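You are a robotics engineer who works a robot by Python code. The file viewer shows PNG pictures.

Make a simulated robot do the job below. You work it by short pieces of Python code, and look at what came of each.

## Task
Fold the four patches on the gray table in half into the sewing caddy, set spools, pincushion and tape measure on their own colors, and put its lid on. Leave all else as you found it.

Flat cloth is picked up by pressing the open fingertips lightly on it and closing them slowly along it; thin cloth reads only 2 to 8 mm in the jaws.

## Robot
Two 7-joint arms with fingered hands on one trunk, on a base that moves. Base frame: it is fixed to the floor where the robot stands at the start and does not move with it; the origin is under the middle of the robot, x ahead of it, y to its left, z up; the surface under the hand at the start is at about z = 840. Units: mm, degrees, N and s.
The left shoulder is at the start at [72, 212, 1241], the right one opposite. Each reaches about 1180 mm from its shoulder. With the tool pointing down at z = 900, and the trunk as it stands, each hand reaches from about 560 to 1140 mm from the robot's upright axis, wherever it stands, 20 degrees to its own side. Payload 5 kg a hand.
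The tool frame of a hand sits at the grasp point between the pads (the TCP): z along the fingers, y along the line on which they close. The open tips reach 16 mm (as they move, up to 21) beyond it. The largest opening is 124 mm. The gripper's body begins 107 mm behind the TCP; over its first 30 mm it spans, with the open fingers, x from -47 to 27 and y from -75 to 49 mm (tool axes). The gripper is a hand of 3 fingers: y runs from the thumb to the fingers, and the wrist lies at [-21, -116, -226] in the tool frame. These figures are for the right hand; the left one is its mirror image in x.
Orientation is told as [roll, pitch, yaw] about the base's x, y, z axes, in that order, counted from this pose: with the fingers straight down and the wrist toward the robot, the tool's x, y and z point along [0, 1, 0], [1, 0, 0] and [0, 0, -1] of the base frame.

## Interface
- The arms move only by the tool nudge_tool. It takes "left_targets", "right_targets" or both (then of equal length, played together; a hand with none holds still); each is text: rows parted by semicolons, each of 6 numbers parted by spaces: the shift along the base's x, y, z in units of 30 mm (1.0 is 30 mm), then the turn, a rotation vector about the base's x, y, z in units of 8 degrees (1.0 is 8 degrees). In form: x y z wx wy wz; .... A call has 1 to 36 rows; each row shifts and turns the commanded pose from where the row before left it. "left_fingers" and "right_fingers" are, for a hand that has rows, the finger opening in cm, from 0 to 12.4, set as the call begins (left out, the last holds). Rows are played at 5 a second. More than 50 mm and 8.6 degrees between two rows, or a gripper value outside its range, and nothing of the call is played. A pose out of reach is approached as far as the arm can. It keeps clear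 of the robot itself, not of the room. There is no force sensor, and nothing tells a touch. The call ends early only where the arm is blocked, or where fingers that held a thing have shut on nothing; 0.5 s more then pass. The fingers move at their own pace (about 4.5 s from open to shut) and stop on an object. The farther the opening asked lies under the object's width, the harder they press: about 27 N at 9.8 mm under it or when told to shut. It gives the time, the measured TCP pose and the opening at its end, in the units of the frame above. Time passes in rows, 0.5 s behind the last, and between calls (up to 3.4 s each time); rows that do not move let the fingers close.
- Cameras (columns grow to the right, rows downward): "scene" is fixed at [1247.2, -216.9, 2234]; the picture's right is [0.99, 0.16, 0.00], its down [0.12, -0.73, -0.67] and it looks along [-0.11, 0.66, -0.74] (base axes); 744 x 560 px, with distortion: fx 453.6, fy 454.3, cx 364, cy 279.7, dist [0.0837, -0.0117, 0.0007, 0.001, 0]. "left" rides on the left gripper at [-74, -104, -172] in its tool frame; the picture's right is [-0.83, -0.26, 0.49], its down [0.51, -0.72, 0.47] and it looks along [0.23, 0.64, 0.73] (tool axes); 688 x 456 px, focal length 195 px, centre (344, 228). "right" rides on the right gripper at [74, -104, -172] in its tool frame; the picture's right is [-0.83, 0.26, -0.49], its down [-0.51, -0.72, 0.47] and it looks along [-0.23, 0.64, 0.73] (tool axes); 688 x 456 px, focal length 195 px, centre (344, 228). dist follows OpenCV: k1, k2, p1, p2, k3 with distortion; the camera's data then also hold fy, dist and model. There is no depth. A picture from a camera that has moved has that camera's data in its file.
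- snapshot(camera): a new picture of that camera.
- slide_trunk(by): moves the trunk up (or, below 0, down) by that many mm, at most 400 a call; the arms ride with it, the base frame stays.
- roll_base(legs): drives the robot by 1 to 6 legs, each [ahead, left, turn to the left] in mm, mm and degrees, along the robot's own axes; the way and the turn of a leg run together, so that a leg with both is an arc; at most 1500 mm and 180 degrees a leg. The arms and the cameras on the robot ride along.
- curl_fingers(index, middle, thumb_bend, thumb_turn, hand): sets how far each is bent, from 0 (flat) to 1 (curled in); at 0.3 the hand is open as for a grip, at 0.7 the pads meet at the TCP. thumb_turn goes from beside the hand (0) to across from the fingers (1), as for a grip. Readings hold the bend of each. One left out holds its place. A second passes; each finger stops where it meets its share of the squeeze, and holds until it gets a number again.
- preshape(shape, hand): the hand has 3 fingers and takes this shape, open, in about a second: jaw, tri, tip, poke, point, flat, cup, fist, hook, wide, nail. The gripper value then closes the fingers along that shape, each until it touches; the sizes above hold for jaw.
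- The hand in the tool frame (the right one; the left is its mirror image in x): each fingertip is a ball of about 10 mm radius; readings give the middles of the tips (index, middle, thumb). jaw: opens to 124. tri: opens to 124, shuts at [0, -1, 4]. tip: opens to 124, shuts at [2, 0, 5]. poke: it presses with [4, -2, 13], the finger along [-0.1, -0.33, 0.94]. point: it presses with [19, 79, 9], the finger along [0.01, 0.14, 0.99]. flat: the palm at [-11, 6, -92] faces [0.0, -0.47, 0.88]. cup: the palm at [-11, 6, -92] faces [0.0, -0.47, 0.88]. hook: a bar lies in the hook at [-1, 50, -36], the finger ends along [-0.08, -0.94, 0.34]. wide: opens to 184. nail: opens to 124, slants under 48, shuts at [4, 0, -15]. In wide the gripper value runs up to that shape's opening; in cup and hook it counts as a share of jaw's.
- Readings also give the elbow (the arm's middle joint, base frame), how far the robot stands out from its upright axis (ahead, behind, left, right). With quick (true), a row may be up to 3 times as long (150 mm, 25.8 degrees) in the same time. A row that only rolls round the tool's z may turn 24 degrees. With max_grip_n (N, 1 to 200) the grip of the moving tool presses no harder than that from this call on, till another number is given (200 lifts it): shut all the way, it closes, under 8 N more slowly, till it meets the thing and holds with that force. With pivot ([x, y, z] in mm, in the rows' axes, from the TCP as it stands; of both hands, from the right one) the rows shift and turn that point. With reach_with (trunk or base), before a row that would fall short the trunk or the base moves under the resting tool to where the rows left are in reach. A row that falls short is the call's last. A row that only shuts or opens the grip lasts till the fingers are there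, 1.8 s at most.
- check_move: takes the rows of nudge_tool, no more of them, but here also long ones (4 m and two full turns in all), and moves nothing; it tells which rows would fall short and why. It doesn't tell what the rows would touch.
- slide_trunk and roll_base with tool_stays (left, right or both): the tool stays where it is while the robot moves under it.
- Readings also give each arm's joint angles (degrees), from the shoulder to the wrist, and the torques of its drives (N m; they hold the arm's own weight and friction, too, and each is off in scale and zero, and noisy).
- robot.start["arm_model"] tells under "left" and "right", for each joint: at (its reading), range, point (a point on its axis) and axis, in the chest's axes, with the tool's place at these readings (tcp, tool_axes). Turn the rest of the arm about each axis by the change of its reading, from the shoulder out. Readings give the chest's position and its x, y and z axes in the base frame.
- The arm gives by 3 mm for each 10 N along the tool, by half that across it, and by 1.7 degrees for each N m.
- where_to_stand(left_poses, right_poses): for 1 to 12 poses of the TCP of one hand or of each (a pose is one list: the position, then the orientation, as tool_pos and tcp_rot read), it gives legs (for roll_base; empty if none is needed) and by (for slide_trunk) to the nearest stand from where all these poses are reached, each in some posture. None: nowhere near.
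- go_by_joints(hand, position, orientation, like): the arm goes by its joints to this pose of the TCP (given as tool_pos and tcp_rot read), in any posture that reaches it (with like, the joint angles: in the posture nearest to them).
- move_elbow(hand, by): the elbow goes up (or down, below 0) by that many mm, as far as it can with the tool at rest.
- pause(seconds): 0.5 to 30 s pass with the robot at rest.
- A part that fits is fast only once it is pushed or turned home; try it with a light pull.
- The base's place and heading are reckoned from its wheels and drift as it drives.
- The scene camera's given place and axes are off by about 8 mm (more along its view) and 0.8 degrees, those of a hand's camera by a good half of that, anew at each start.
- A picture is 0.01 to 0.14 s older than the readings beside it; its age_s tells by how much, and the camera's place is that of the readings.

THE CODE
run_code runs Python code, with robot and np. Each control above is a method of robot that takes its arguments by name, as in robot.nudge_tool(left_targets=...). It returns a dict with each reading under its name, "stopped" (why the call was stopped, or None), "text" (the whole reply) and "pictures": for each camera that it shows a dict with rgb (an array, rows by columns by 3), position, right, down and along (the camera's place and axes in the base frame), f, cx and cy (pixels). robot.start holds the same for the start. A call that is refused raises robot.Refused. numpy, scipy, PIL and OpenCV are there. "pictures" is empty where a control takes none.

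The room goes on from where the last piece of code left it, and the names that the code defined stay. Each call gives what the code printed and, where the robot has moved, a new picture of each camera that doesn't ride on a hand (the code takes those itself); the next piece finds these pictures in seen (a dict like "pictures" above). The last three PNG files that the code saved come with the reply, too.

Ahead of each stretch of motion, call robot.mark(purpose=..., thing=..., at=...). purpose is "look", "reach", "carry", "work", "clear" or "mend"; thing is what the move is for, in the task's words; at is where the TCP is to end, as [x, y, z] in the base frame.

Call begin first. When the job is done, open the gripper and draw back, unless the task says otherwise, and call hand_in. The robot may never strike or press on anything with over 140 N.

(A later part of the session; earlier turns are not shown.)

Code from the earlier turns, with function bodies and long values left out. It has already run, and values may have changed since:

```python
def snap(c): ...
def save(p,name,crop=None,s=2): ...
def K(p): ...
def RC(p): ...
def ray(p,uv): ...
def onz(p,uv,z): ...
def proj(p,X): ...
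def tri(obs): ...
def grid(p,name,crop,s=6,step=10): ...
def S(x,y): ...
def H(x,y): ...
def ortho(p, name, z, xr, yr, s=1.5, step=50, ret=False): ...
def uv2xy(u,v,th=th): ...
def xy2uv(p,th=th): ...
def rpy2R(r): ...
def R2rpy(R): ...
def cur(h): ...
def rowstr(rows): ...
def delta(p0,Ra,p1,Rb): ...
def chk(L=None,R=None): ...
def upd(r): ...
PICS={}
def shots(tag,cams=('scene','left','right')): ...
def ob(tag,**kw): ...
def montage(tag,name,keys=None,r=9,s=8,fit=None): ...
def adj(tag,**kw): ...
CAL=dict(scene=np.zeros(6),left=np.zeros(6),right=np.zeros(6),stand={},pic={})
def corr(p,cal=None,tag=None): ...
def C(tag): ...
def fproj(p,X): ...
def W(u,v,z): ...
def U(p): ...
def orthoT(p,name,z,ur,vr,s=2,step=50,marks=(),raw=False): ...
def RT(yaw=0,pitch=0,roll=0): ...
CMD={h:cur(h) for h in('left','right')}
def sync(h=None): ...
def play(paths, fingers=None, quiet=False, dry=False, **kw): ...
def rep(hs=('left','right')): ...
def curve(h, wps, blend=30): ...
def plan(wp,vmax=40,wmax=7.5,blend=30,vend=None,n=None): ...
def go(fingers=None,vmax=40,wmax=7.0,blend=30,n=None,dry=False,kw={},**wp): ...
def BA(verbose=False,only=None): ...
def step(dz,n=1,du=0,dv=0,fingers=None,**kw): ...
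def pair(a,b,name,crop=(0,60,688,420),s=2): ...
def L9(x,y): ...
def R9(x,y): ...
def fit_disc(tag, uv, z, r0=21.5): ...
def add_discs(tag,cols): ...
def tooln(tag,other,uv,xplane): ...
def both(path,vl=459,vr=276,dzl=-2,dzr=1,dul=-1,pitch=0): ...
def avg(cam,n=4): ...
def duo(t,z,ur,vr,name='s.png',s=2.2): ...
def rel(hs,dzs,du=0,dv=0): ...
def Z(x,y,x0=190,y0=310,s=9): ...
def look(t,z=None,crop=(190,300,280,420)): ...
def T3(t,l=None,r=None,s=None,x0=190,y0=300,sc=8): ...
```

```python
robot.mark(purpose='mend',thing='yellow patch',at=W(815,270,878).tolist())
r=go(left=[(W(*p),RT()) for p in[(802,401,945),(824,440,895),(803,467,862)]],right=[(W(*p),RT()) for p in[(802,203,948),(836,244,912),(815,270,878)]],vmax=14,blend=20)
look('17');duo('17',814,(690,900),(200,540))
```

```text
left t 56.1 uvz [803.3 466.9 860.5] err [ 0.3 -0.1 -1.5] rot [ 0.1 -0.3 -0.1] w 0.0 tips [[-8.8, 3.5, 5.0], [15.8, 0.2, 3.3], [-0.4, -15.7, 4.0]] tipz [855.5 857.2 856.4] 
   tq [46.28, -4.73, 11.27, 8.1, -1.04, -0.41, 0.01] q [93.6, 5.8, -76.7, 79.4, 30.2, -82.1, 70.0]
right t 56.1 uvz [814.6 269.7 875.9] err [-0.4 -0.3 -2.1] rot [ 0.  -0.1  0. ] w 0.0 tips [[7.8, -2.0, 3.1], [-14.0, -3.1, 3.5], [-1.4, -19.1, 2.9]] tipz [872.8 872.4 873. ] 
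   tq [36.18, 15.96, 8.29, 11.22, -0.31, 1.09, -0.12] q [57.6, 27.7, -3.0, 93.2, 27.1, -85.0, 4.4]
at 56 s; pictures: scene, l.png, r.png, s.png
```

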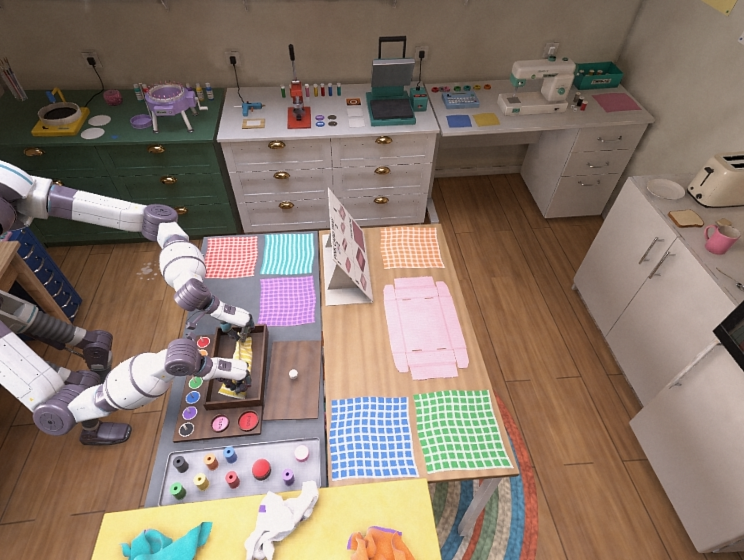

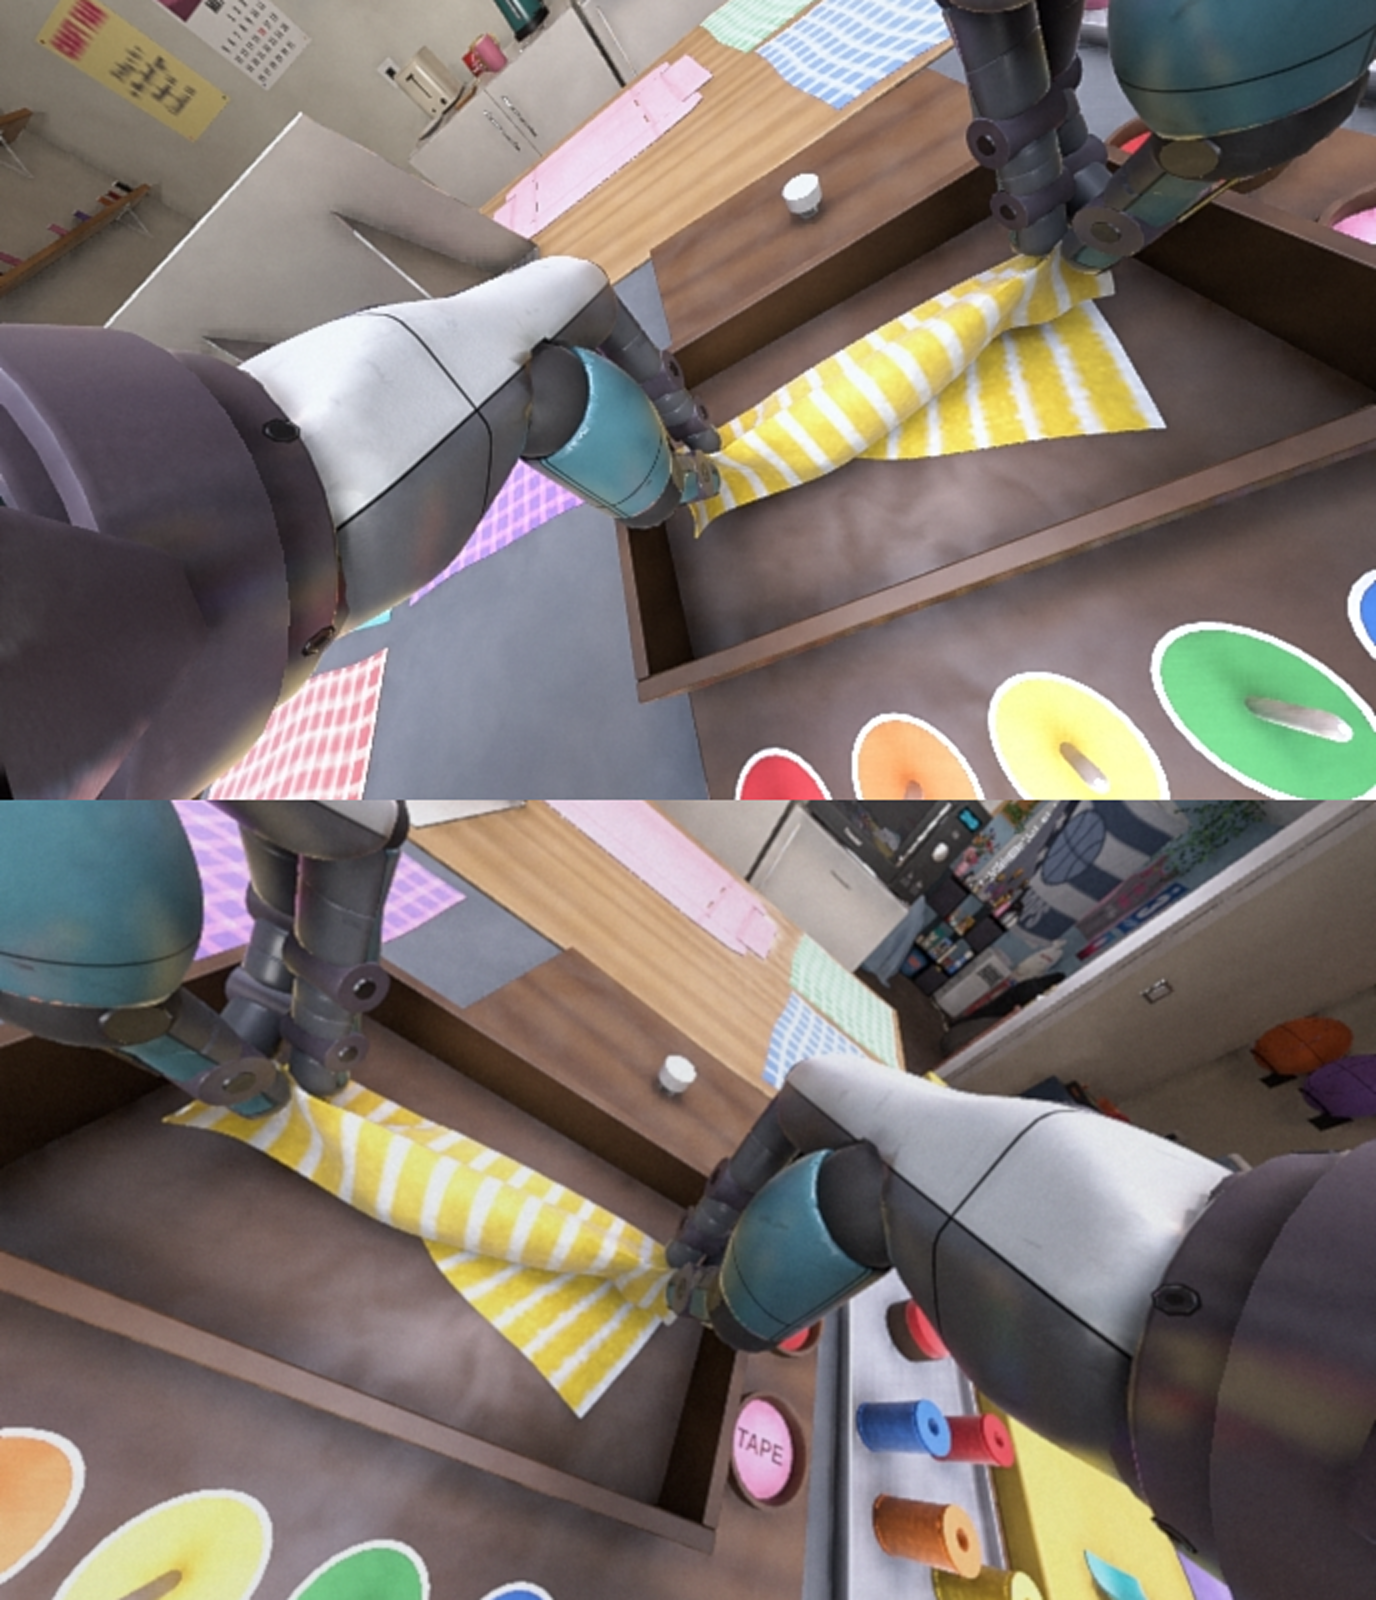

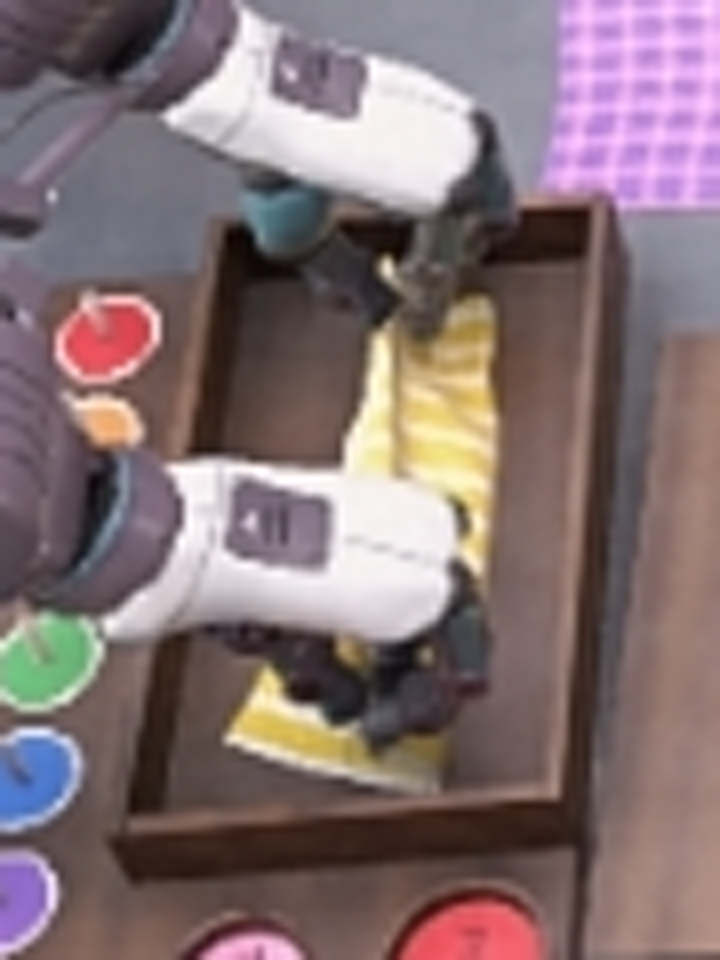

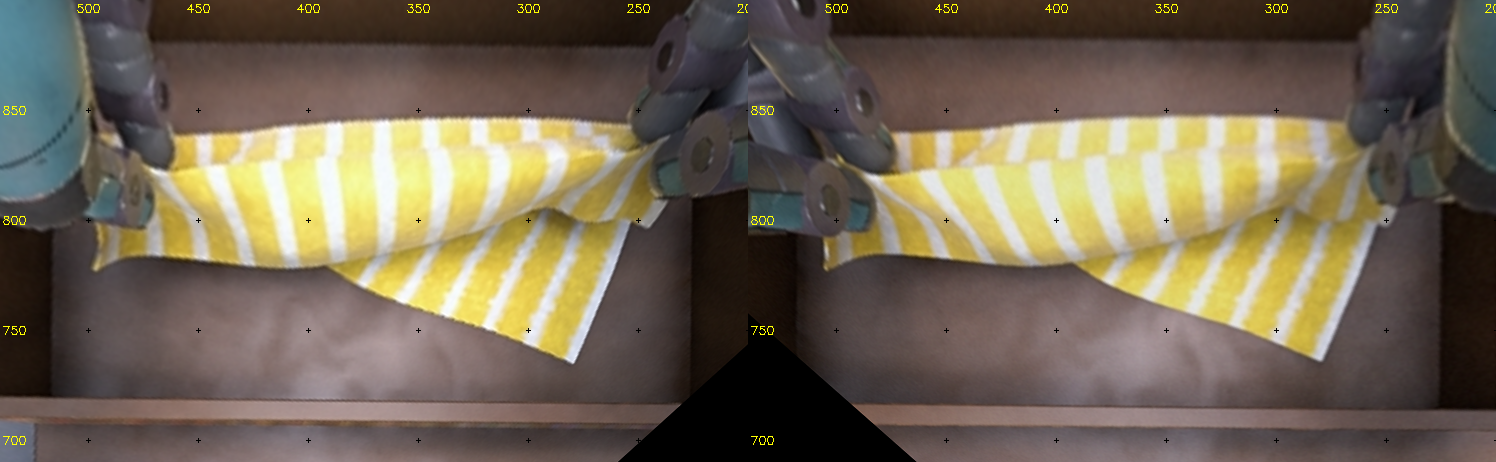

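```python
robot.mark(purpose='mend',thing='yellow patch',at=W(775,277,868).tolist())
r=go(left=[(W(795,468,872),RT(0,12)),(W(770,471,864),RT(0,24))],right=[(W(805,271,882),RT(0,12)),(W(774,277,868),RT(0,24))],vmax=10,wmax=5,blend=15)
look('18');duo('18',814,(690,900),(200,540))
```

```text
left t 58.2 uvz [770.2 472.1 862.9] err [ 0.2  1.1 -1.1] rot [ 0.1 -0.2 -0. ] w 0.0 tips [[-10.1, 1.5, 4.7], [15.8, 0.2, 3.3], [-0.4, -15.7, 4.0]] tipz [858.  859.8 865.6] 
   tq [49.45, -6.07, 9.48, 9.27, -0.29, -0.16, 0.04] q [95.1, 1.7, -70.1, 67.6, 50.6, -91.4, 58.7]
right t 58.2 uvz [773.9 277.1 866.3] err [-0.1  0.1 -1.7] rot [ 0.2 -0.2  0. ] w 0.0 tips [[7.8, -2.0, 3.1], [-14.4, -3.1, 2.0], [-1.4, -19.1, 2.9]] tipz [864.3 865.7 871.3] 
   tq [39.57, 12.19, 6.17, 11.05, -0.17, 0.42, -0.12] q [66.4, 27.5, -8.6, 83.2, 29.8, -105.9, 4.9]
at 58 s; pictures: scene, l.png, r.png, s.png
```

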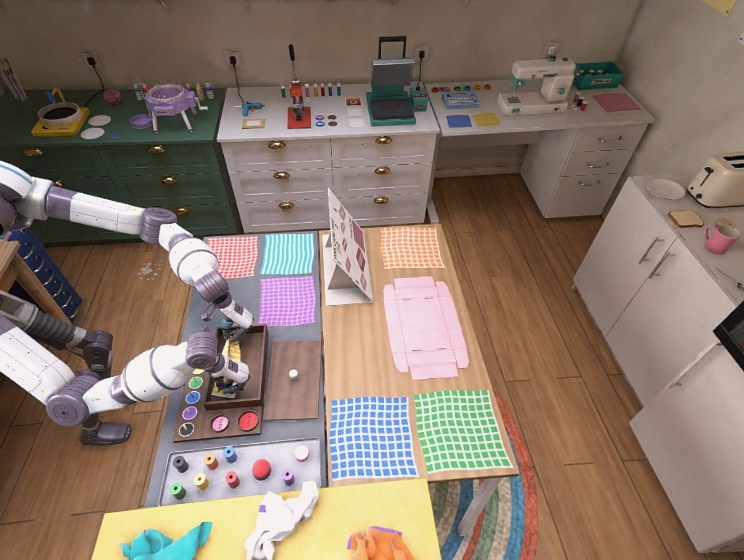

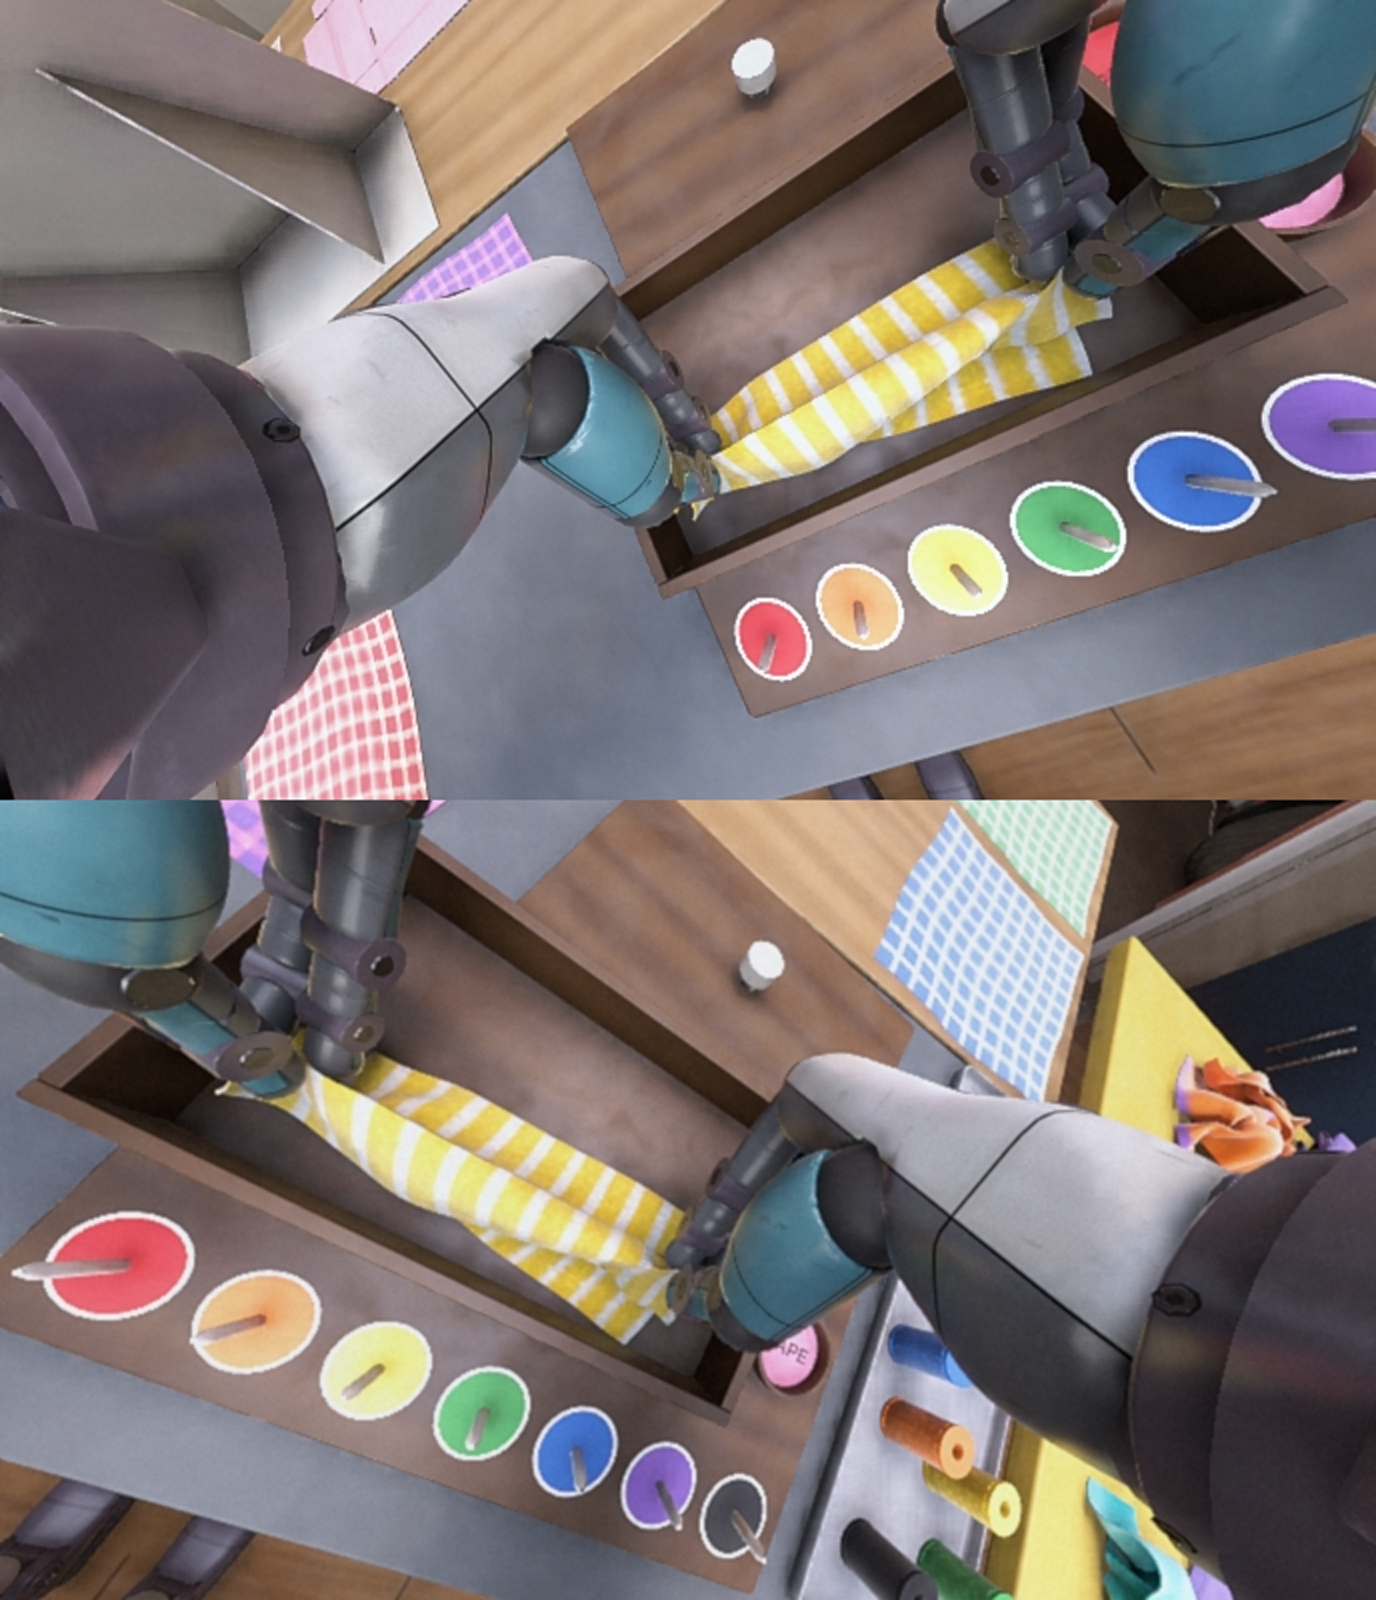

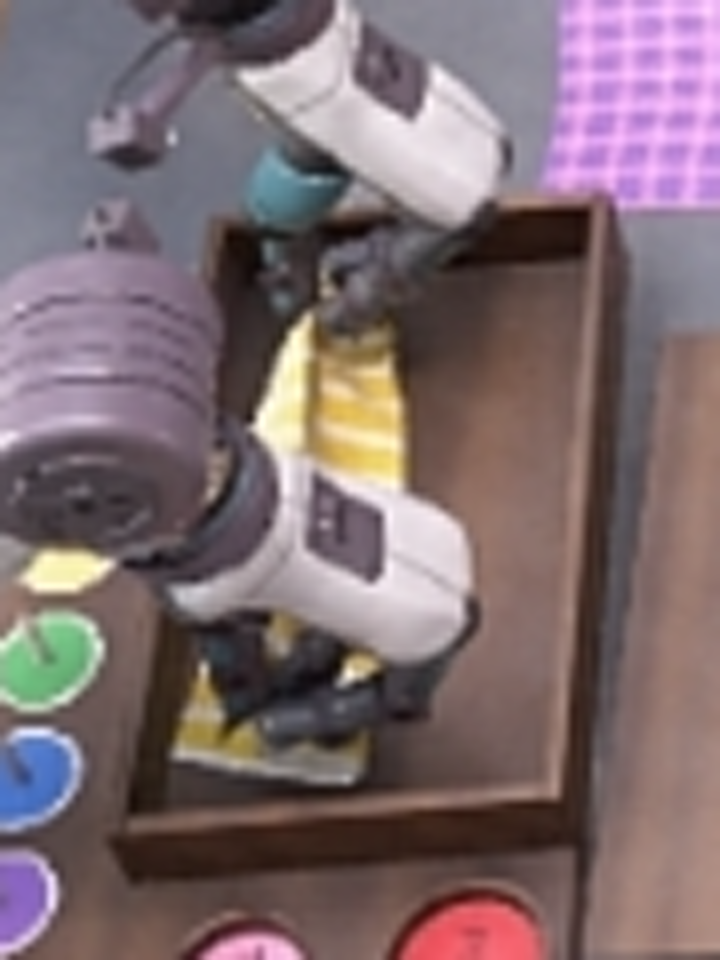

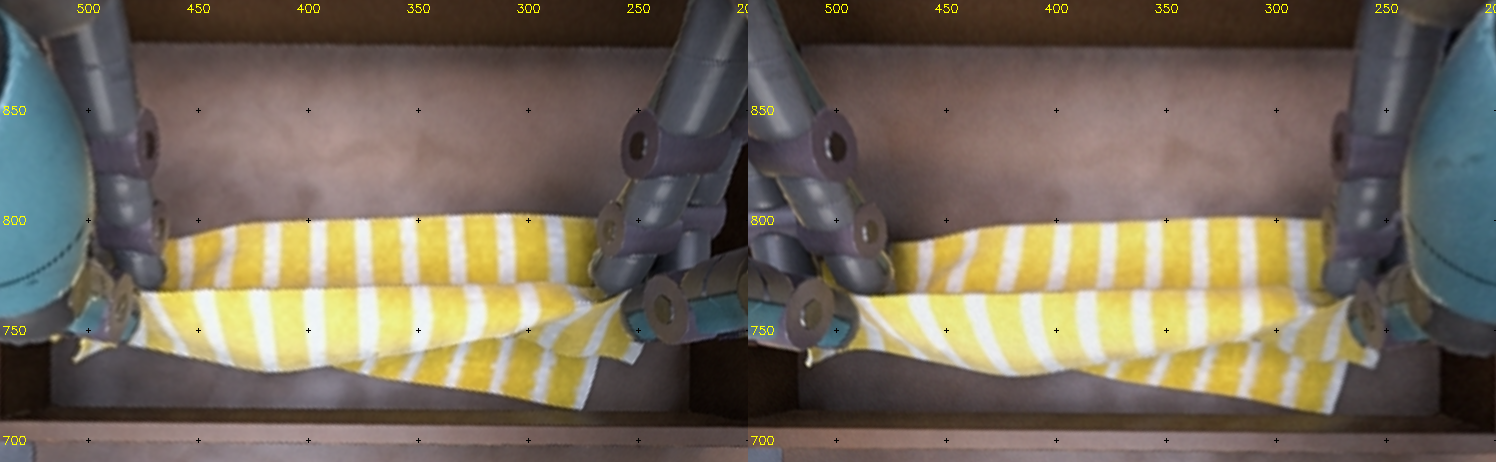

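```python
robot.mark(purpose='mend',thing='yellow patch',at=W(780,277,842).tolist())
r=go(left=[(W(776,473,838),RT(0,18))],right=[(W(780,277,842),RT(0,18))],vmax=7,wmax=5)
look('19');duo('19',814,(690,900),(200,540))
```

```text
left t 60.0 uvz [776.5 473.  836.7] err [ 0.5  0.  -1.3] rot [ 0.1  0.  -0.1] w 0.0 tips [[-10.1, 1.5, 4.7], [15.8, 0.2, 3.3], [-0.4, -15.7, 4.0]] tipz [831.7 833.5 837.7] 
   tq [47.6, -4.48, 9.48, 9.95, -0.56, -0.35, 0.05] q [93.2, 3.1, -72.1, 70.6, 45.1, -87.3, 61.2]
right t 60.0 uvz [780.  277.2 839.9] err [ 0.   0.2 -2.1] rot [-0.3  0.2 -0. ] w 0.0 tips [[7.8, -2.0, 3.1], [-14.4, -3.1, 2.0], [-1.4, -19.1, 2.9]] tipz [837.6 839.  843.1] 
   tq [37.29, 14.29, 7.92, 11.07, -0.38, 0.59, -0.15] q [62.4, 27.5, -7.6, 85.7, 28.6, -99.2, 5.0]
at 60 s; pictures: scene, l.png, r.png, s.png
```

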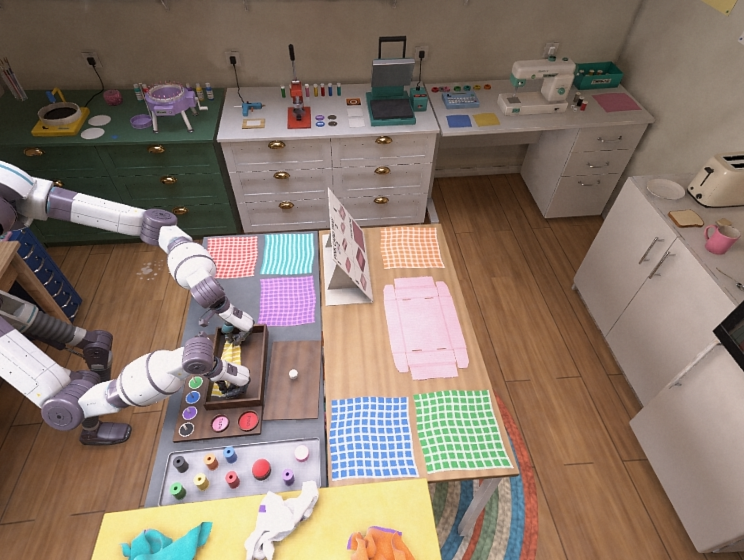

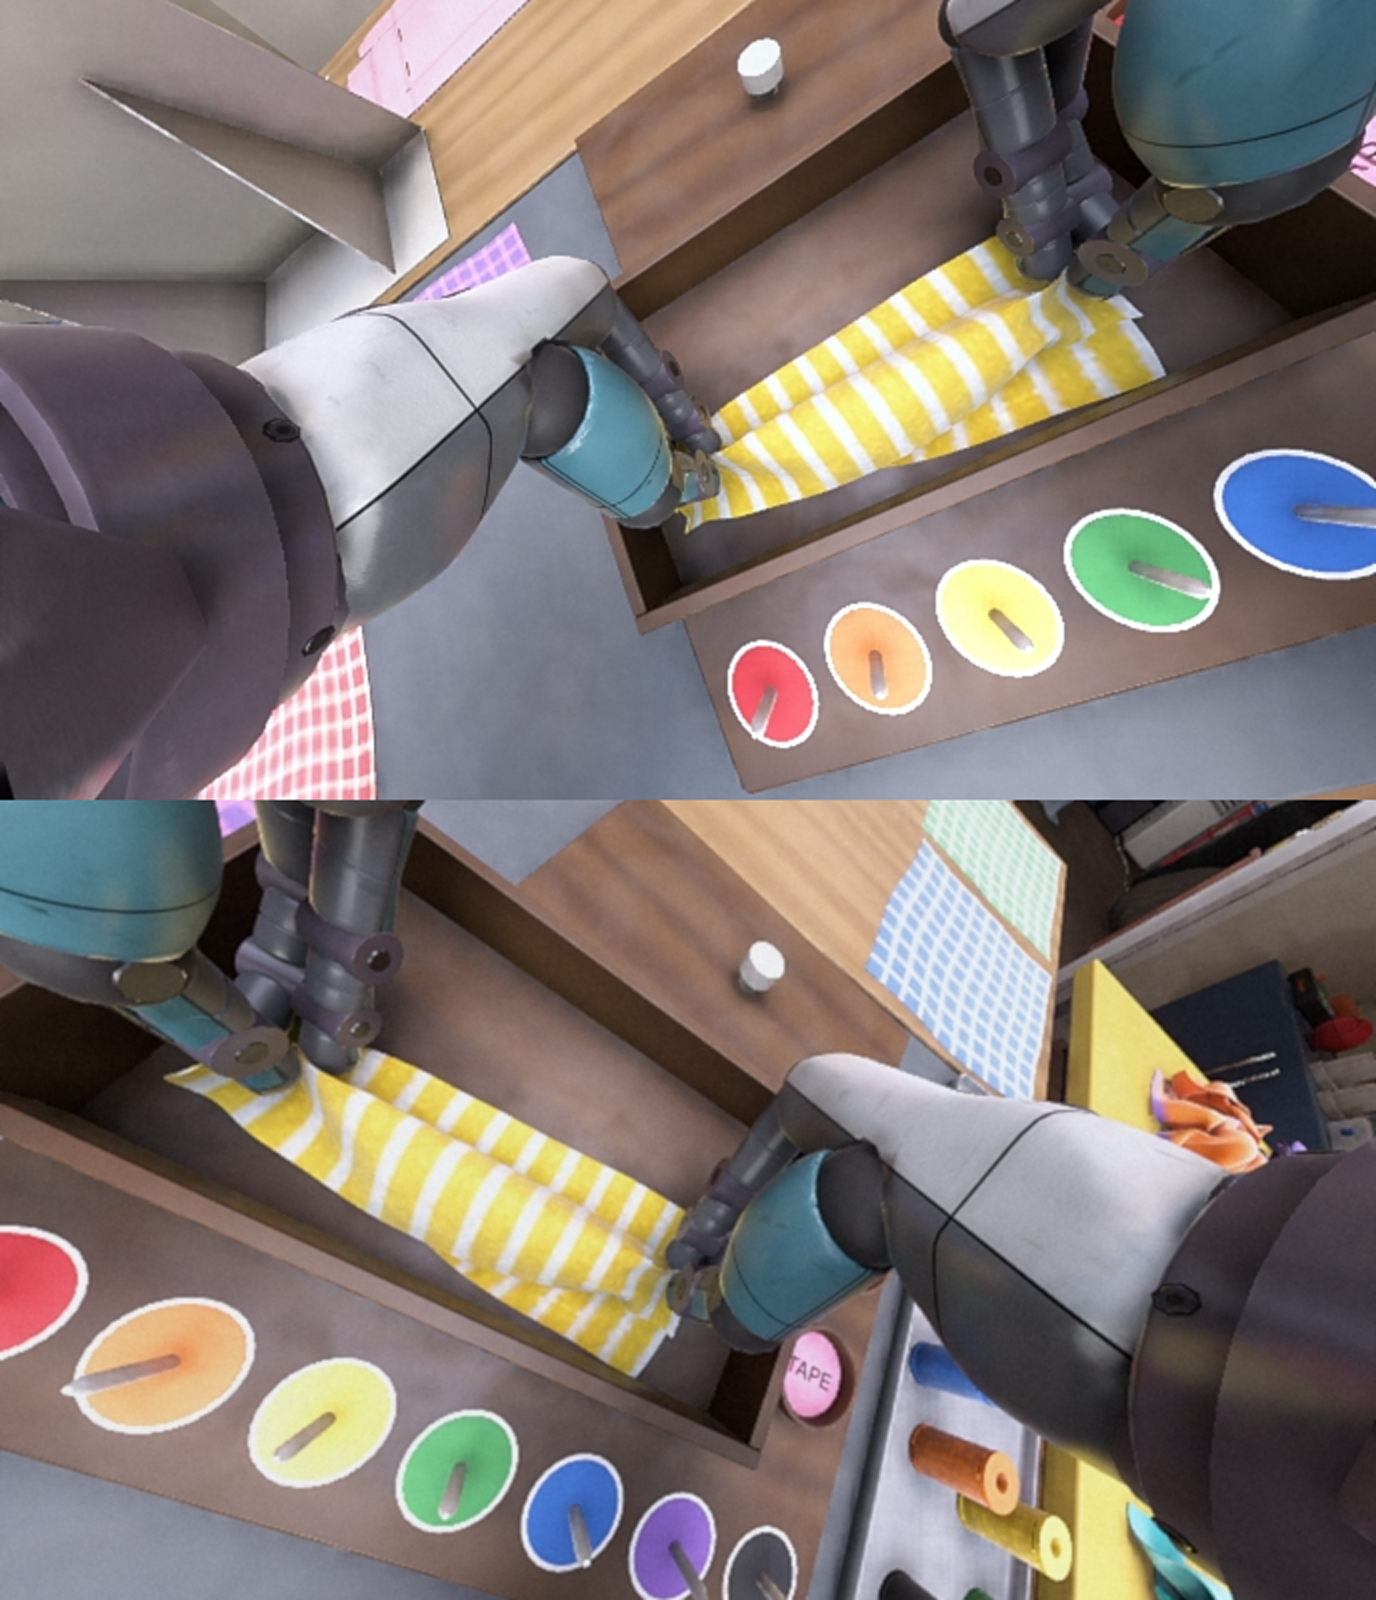

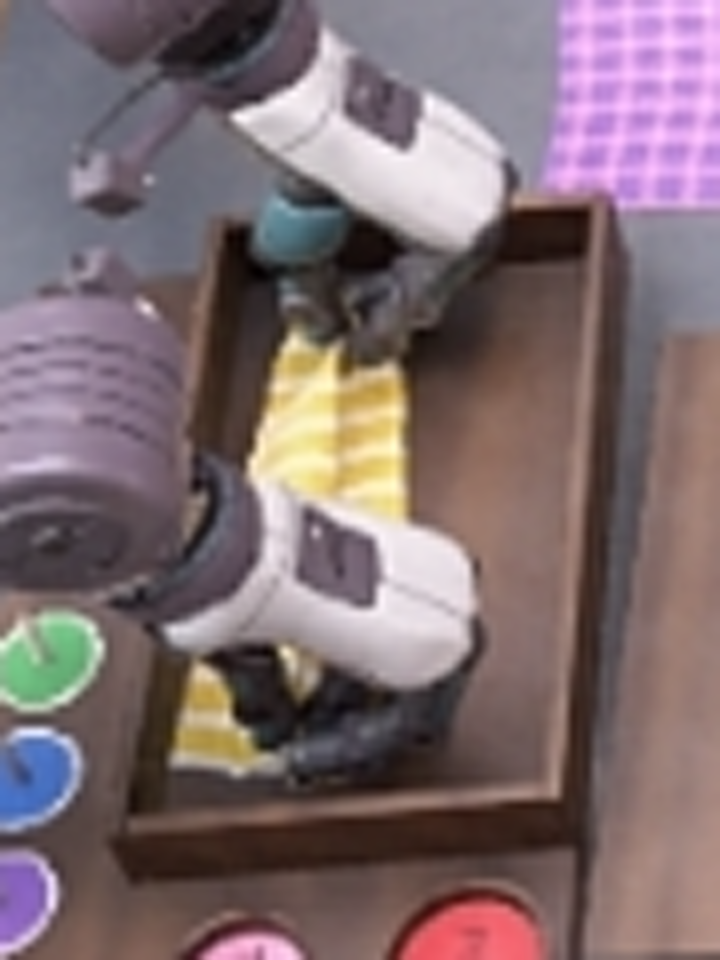

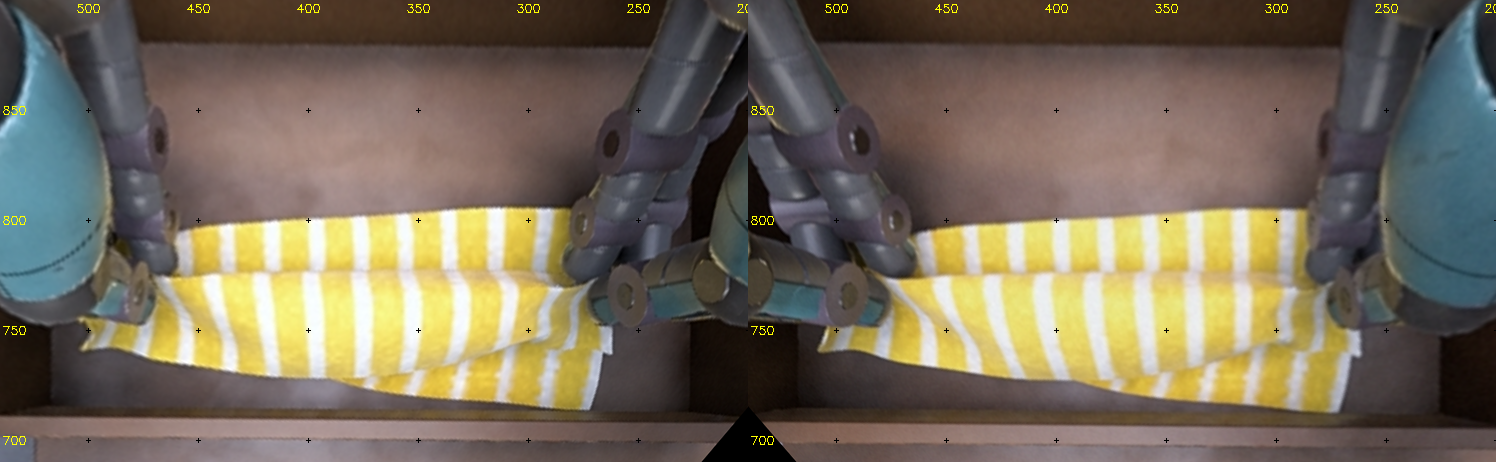

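```python
robot.mark(purpose='mend',thing='yellow patch',at=W(720,670,1115).tolist())
r=go(left=[(W(785,470,1000),RT(0,0)),(W(720,866,1112),RT(0,-15))],right=[(W(785,274,1003),RT(0,0)),(W(720,670,1115),RT(0,-15))],vmax=35,blend=50)
if r is not None:
    r=play({'left':[(CMD['left'][0]+W(-0.3*d,d,0),CMD['left'][1]) for d in(0.3,0.6,1,2,4,10,20,32,42,48,50)]},dict(left=50))
    shots('20');pair('20l','20r','l.png',crop=(0,40,688,440));save(PICS['20s'],'r.png',(140,200,300,360),6)
```

```text
left t 64.3 uvz [ 719.4  866.8 1110.4] err [-0.6  0.8 -1.6] rot [ 0.  -0.1  0. ] w 0.0 tips [[-8.5, 3.4, 5.1], [15.8, 0.2, 3.3], [-0.4, -15.7, 4.0]] tipz [1106.4 1107.3 1102.4] 
   tq [34.65, 5.19, 12.23, 1.89, -1.36, 0.19, 0.15] q [98.3, 55.8, -59.6, 124.2, 43.2, -82.8, 60.6]
right t 64.3 uvz [ 719.3  669.8 1112.9] err [-0.7 -0.2 -2.1] rot [ 0.  -0.  -0.2] w 0.0 tips [[7.8, -2.0, 3.1], [-14.4, -3.1, 2.0], [-1.4, -19.1, 2.9]] tipz [1109.4 1110.2 1105.2] 
   tq [38.84, -1.8, 10.98, 5.3, -1.38, 1.05, -0.01] q [79.2, 12.8, -37.5, 118.7, 10.7, -110.7, 42.3]
left t 67.7 uvz [ 704.6  916.  1110.8] err [-0.4 -0.  -1.2] rot [-0.1 -0.1 -0. ] w 50.0 tips [[-7.6, 35.3, 4.7], [15.9, 34.8, 4.9], [0.4, -35.4, 3.7]] tipz [1115.5 1115.1 1098. ] 
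   tq [30.49, 6.72, 11.93, 1.52, -1.1, 0.3, 0.26] q [96.0, 62.6, -57.1, 125.8, 46.1, -78.6, 57.9]
at 68 s; pictures: scene, l.png, r.png
```

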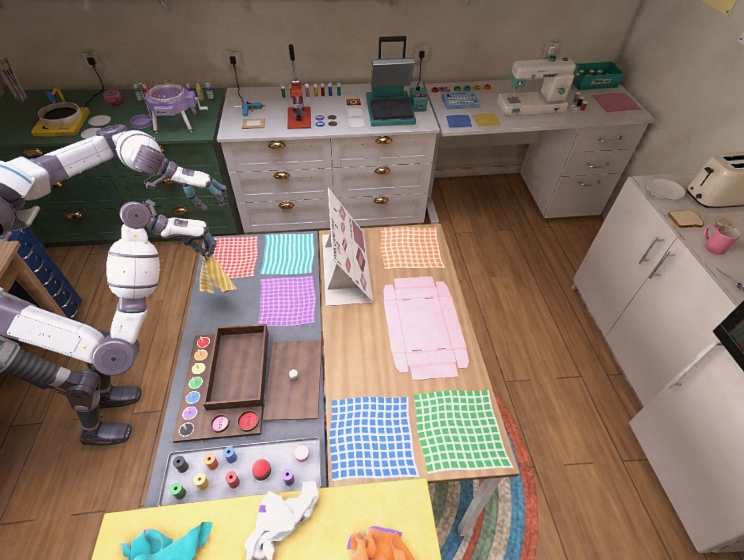

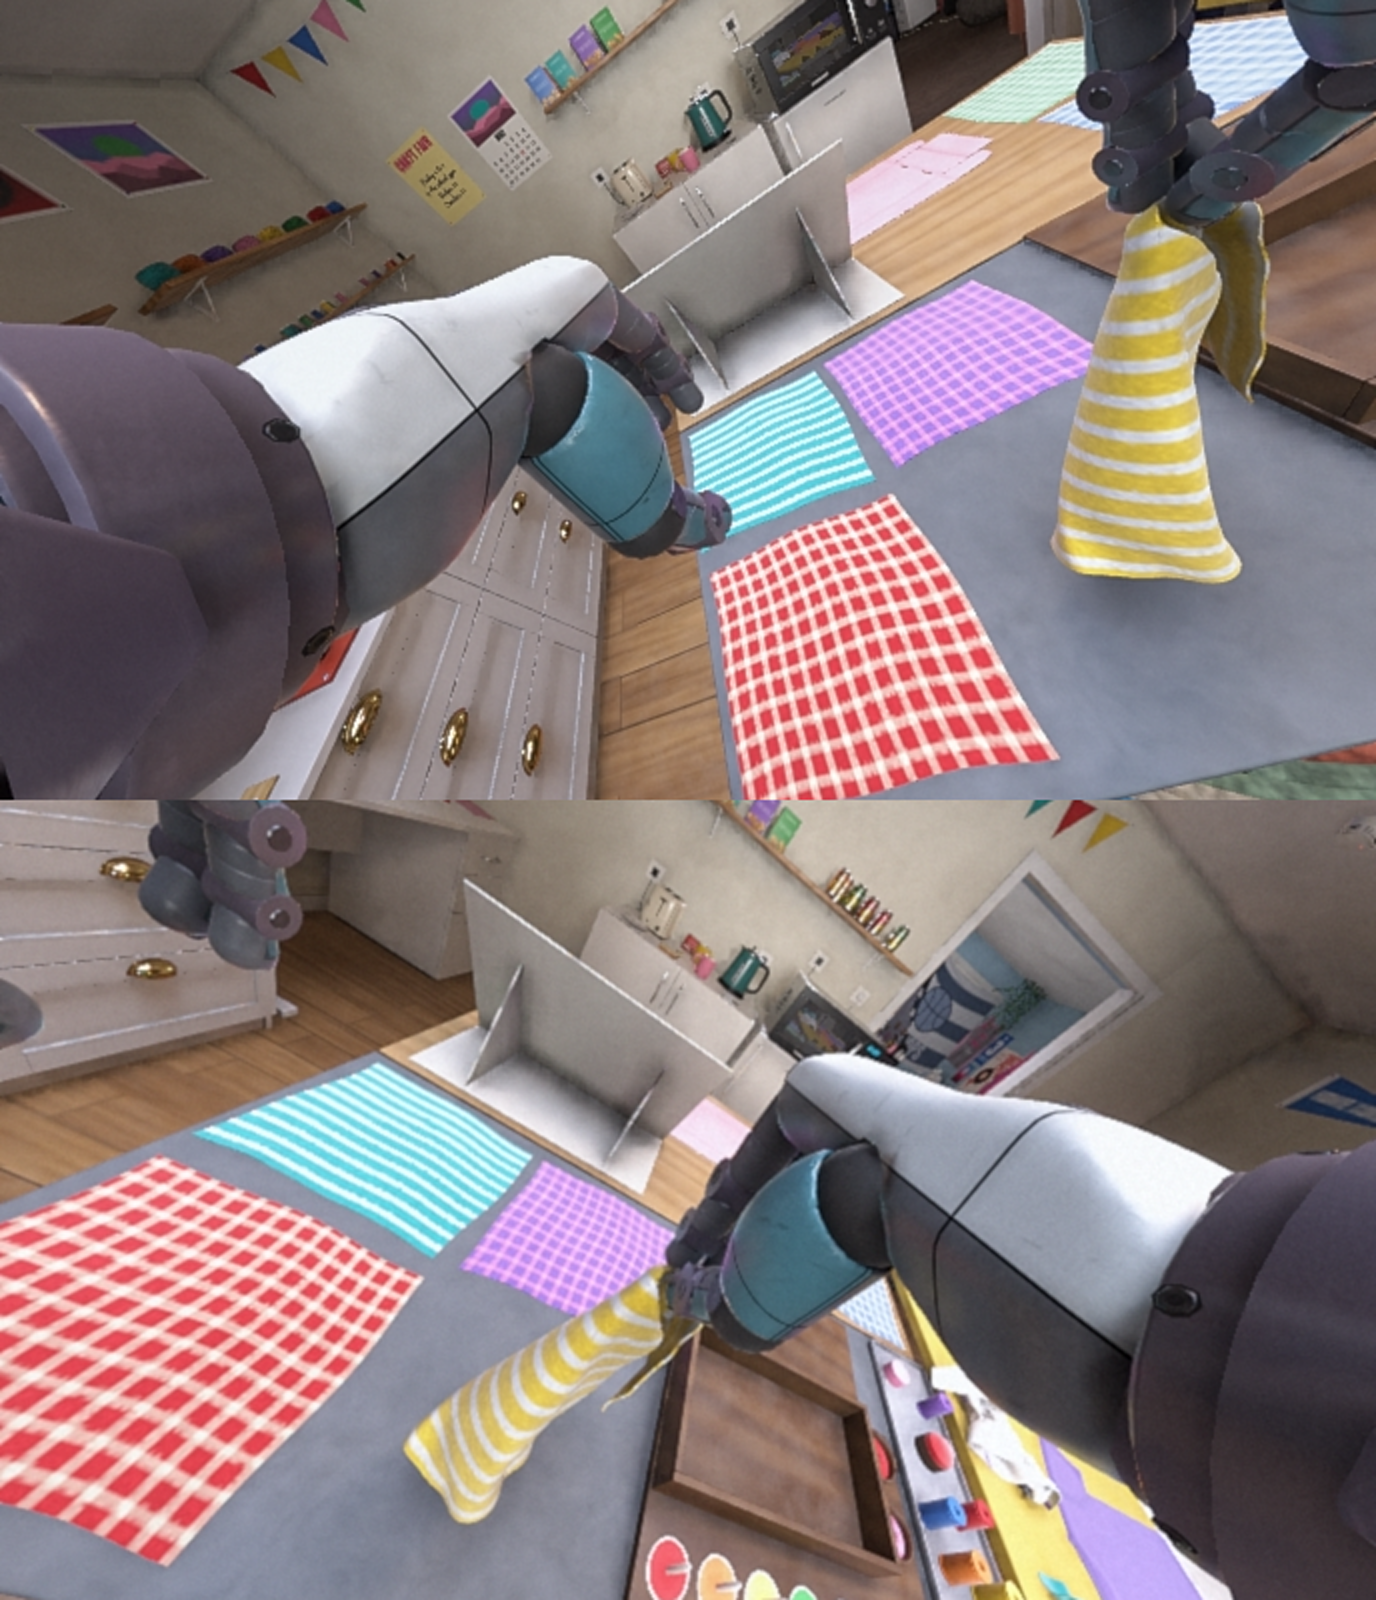

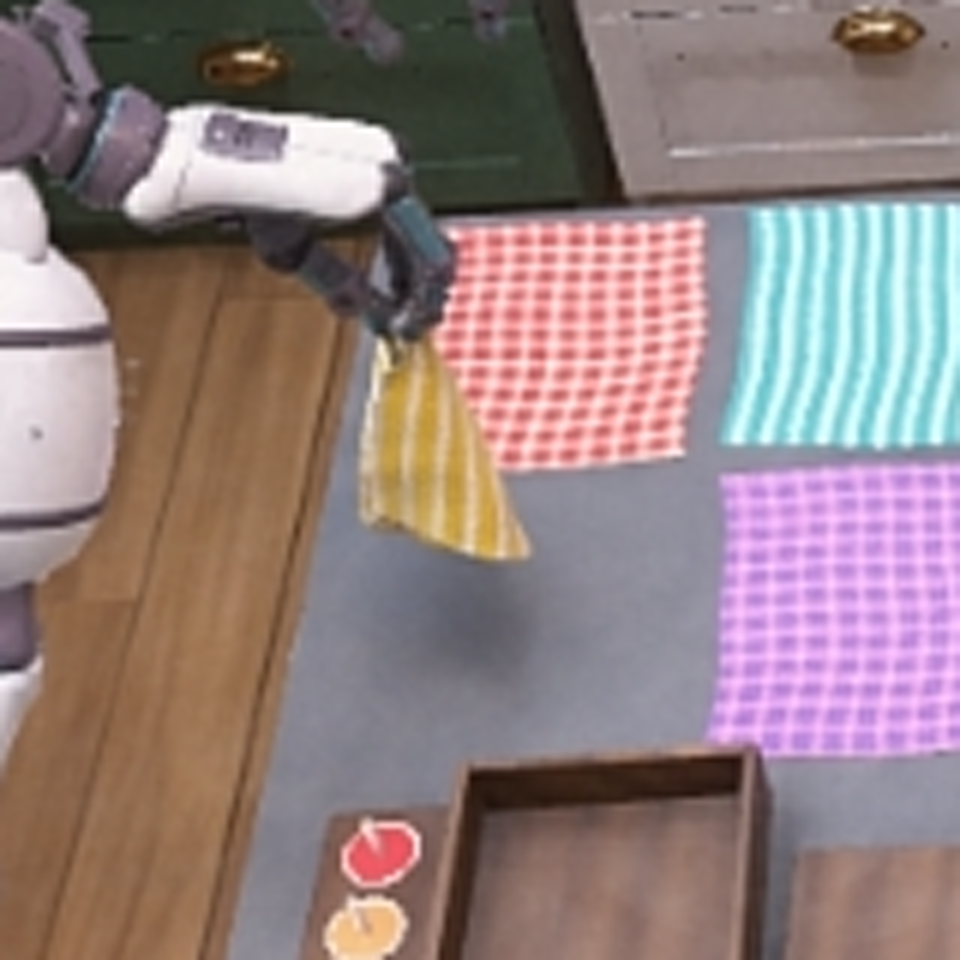

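```python
save(avg('scene',6),'s.png',(185,245,250,305),16)
save(avg('right',4),'r.png',(180,250,380,420),6);save(avg('left',4),'l.png',(500,120,660,350),5)
for h in'lr':CAL['pic']['20'+h]=CAL['pic']['2'+h]
print(T3('20',(1252,404),(604,1410)),T3('20',(1054,545),(405,1448)),T3('20',(1240,572),(462,1522)))
```

```text
(array([692. , 642.3, 956.2]), [[-6.1, -4.3], [-1.8, 4.9]]) (array([671.9, 748.6, 873.7]), [[9.2, 6.0], [2.4, -9.5]]) (array([634.5, 688.9, 883.8]), [[0.3, 0.2], [0.1, -0.2]])
at 74 s; pictures: s.png, r.png, l.png
```

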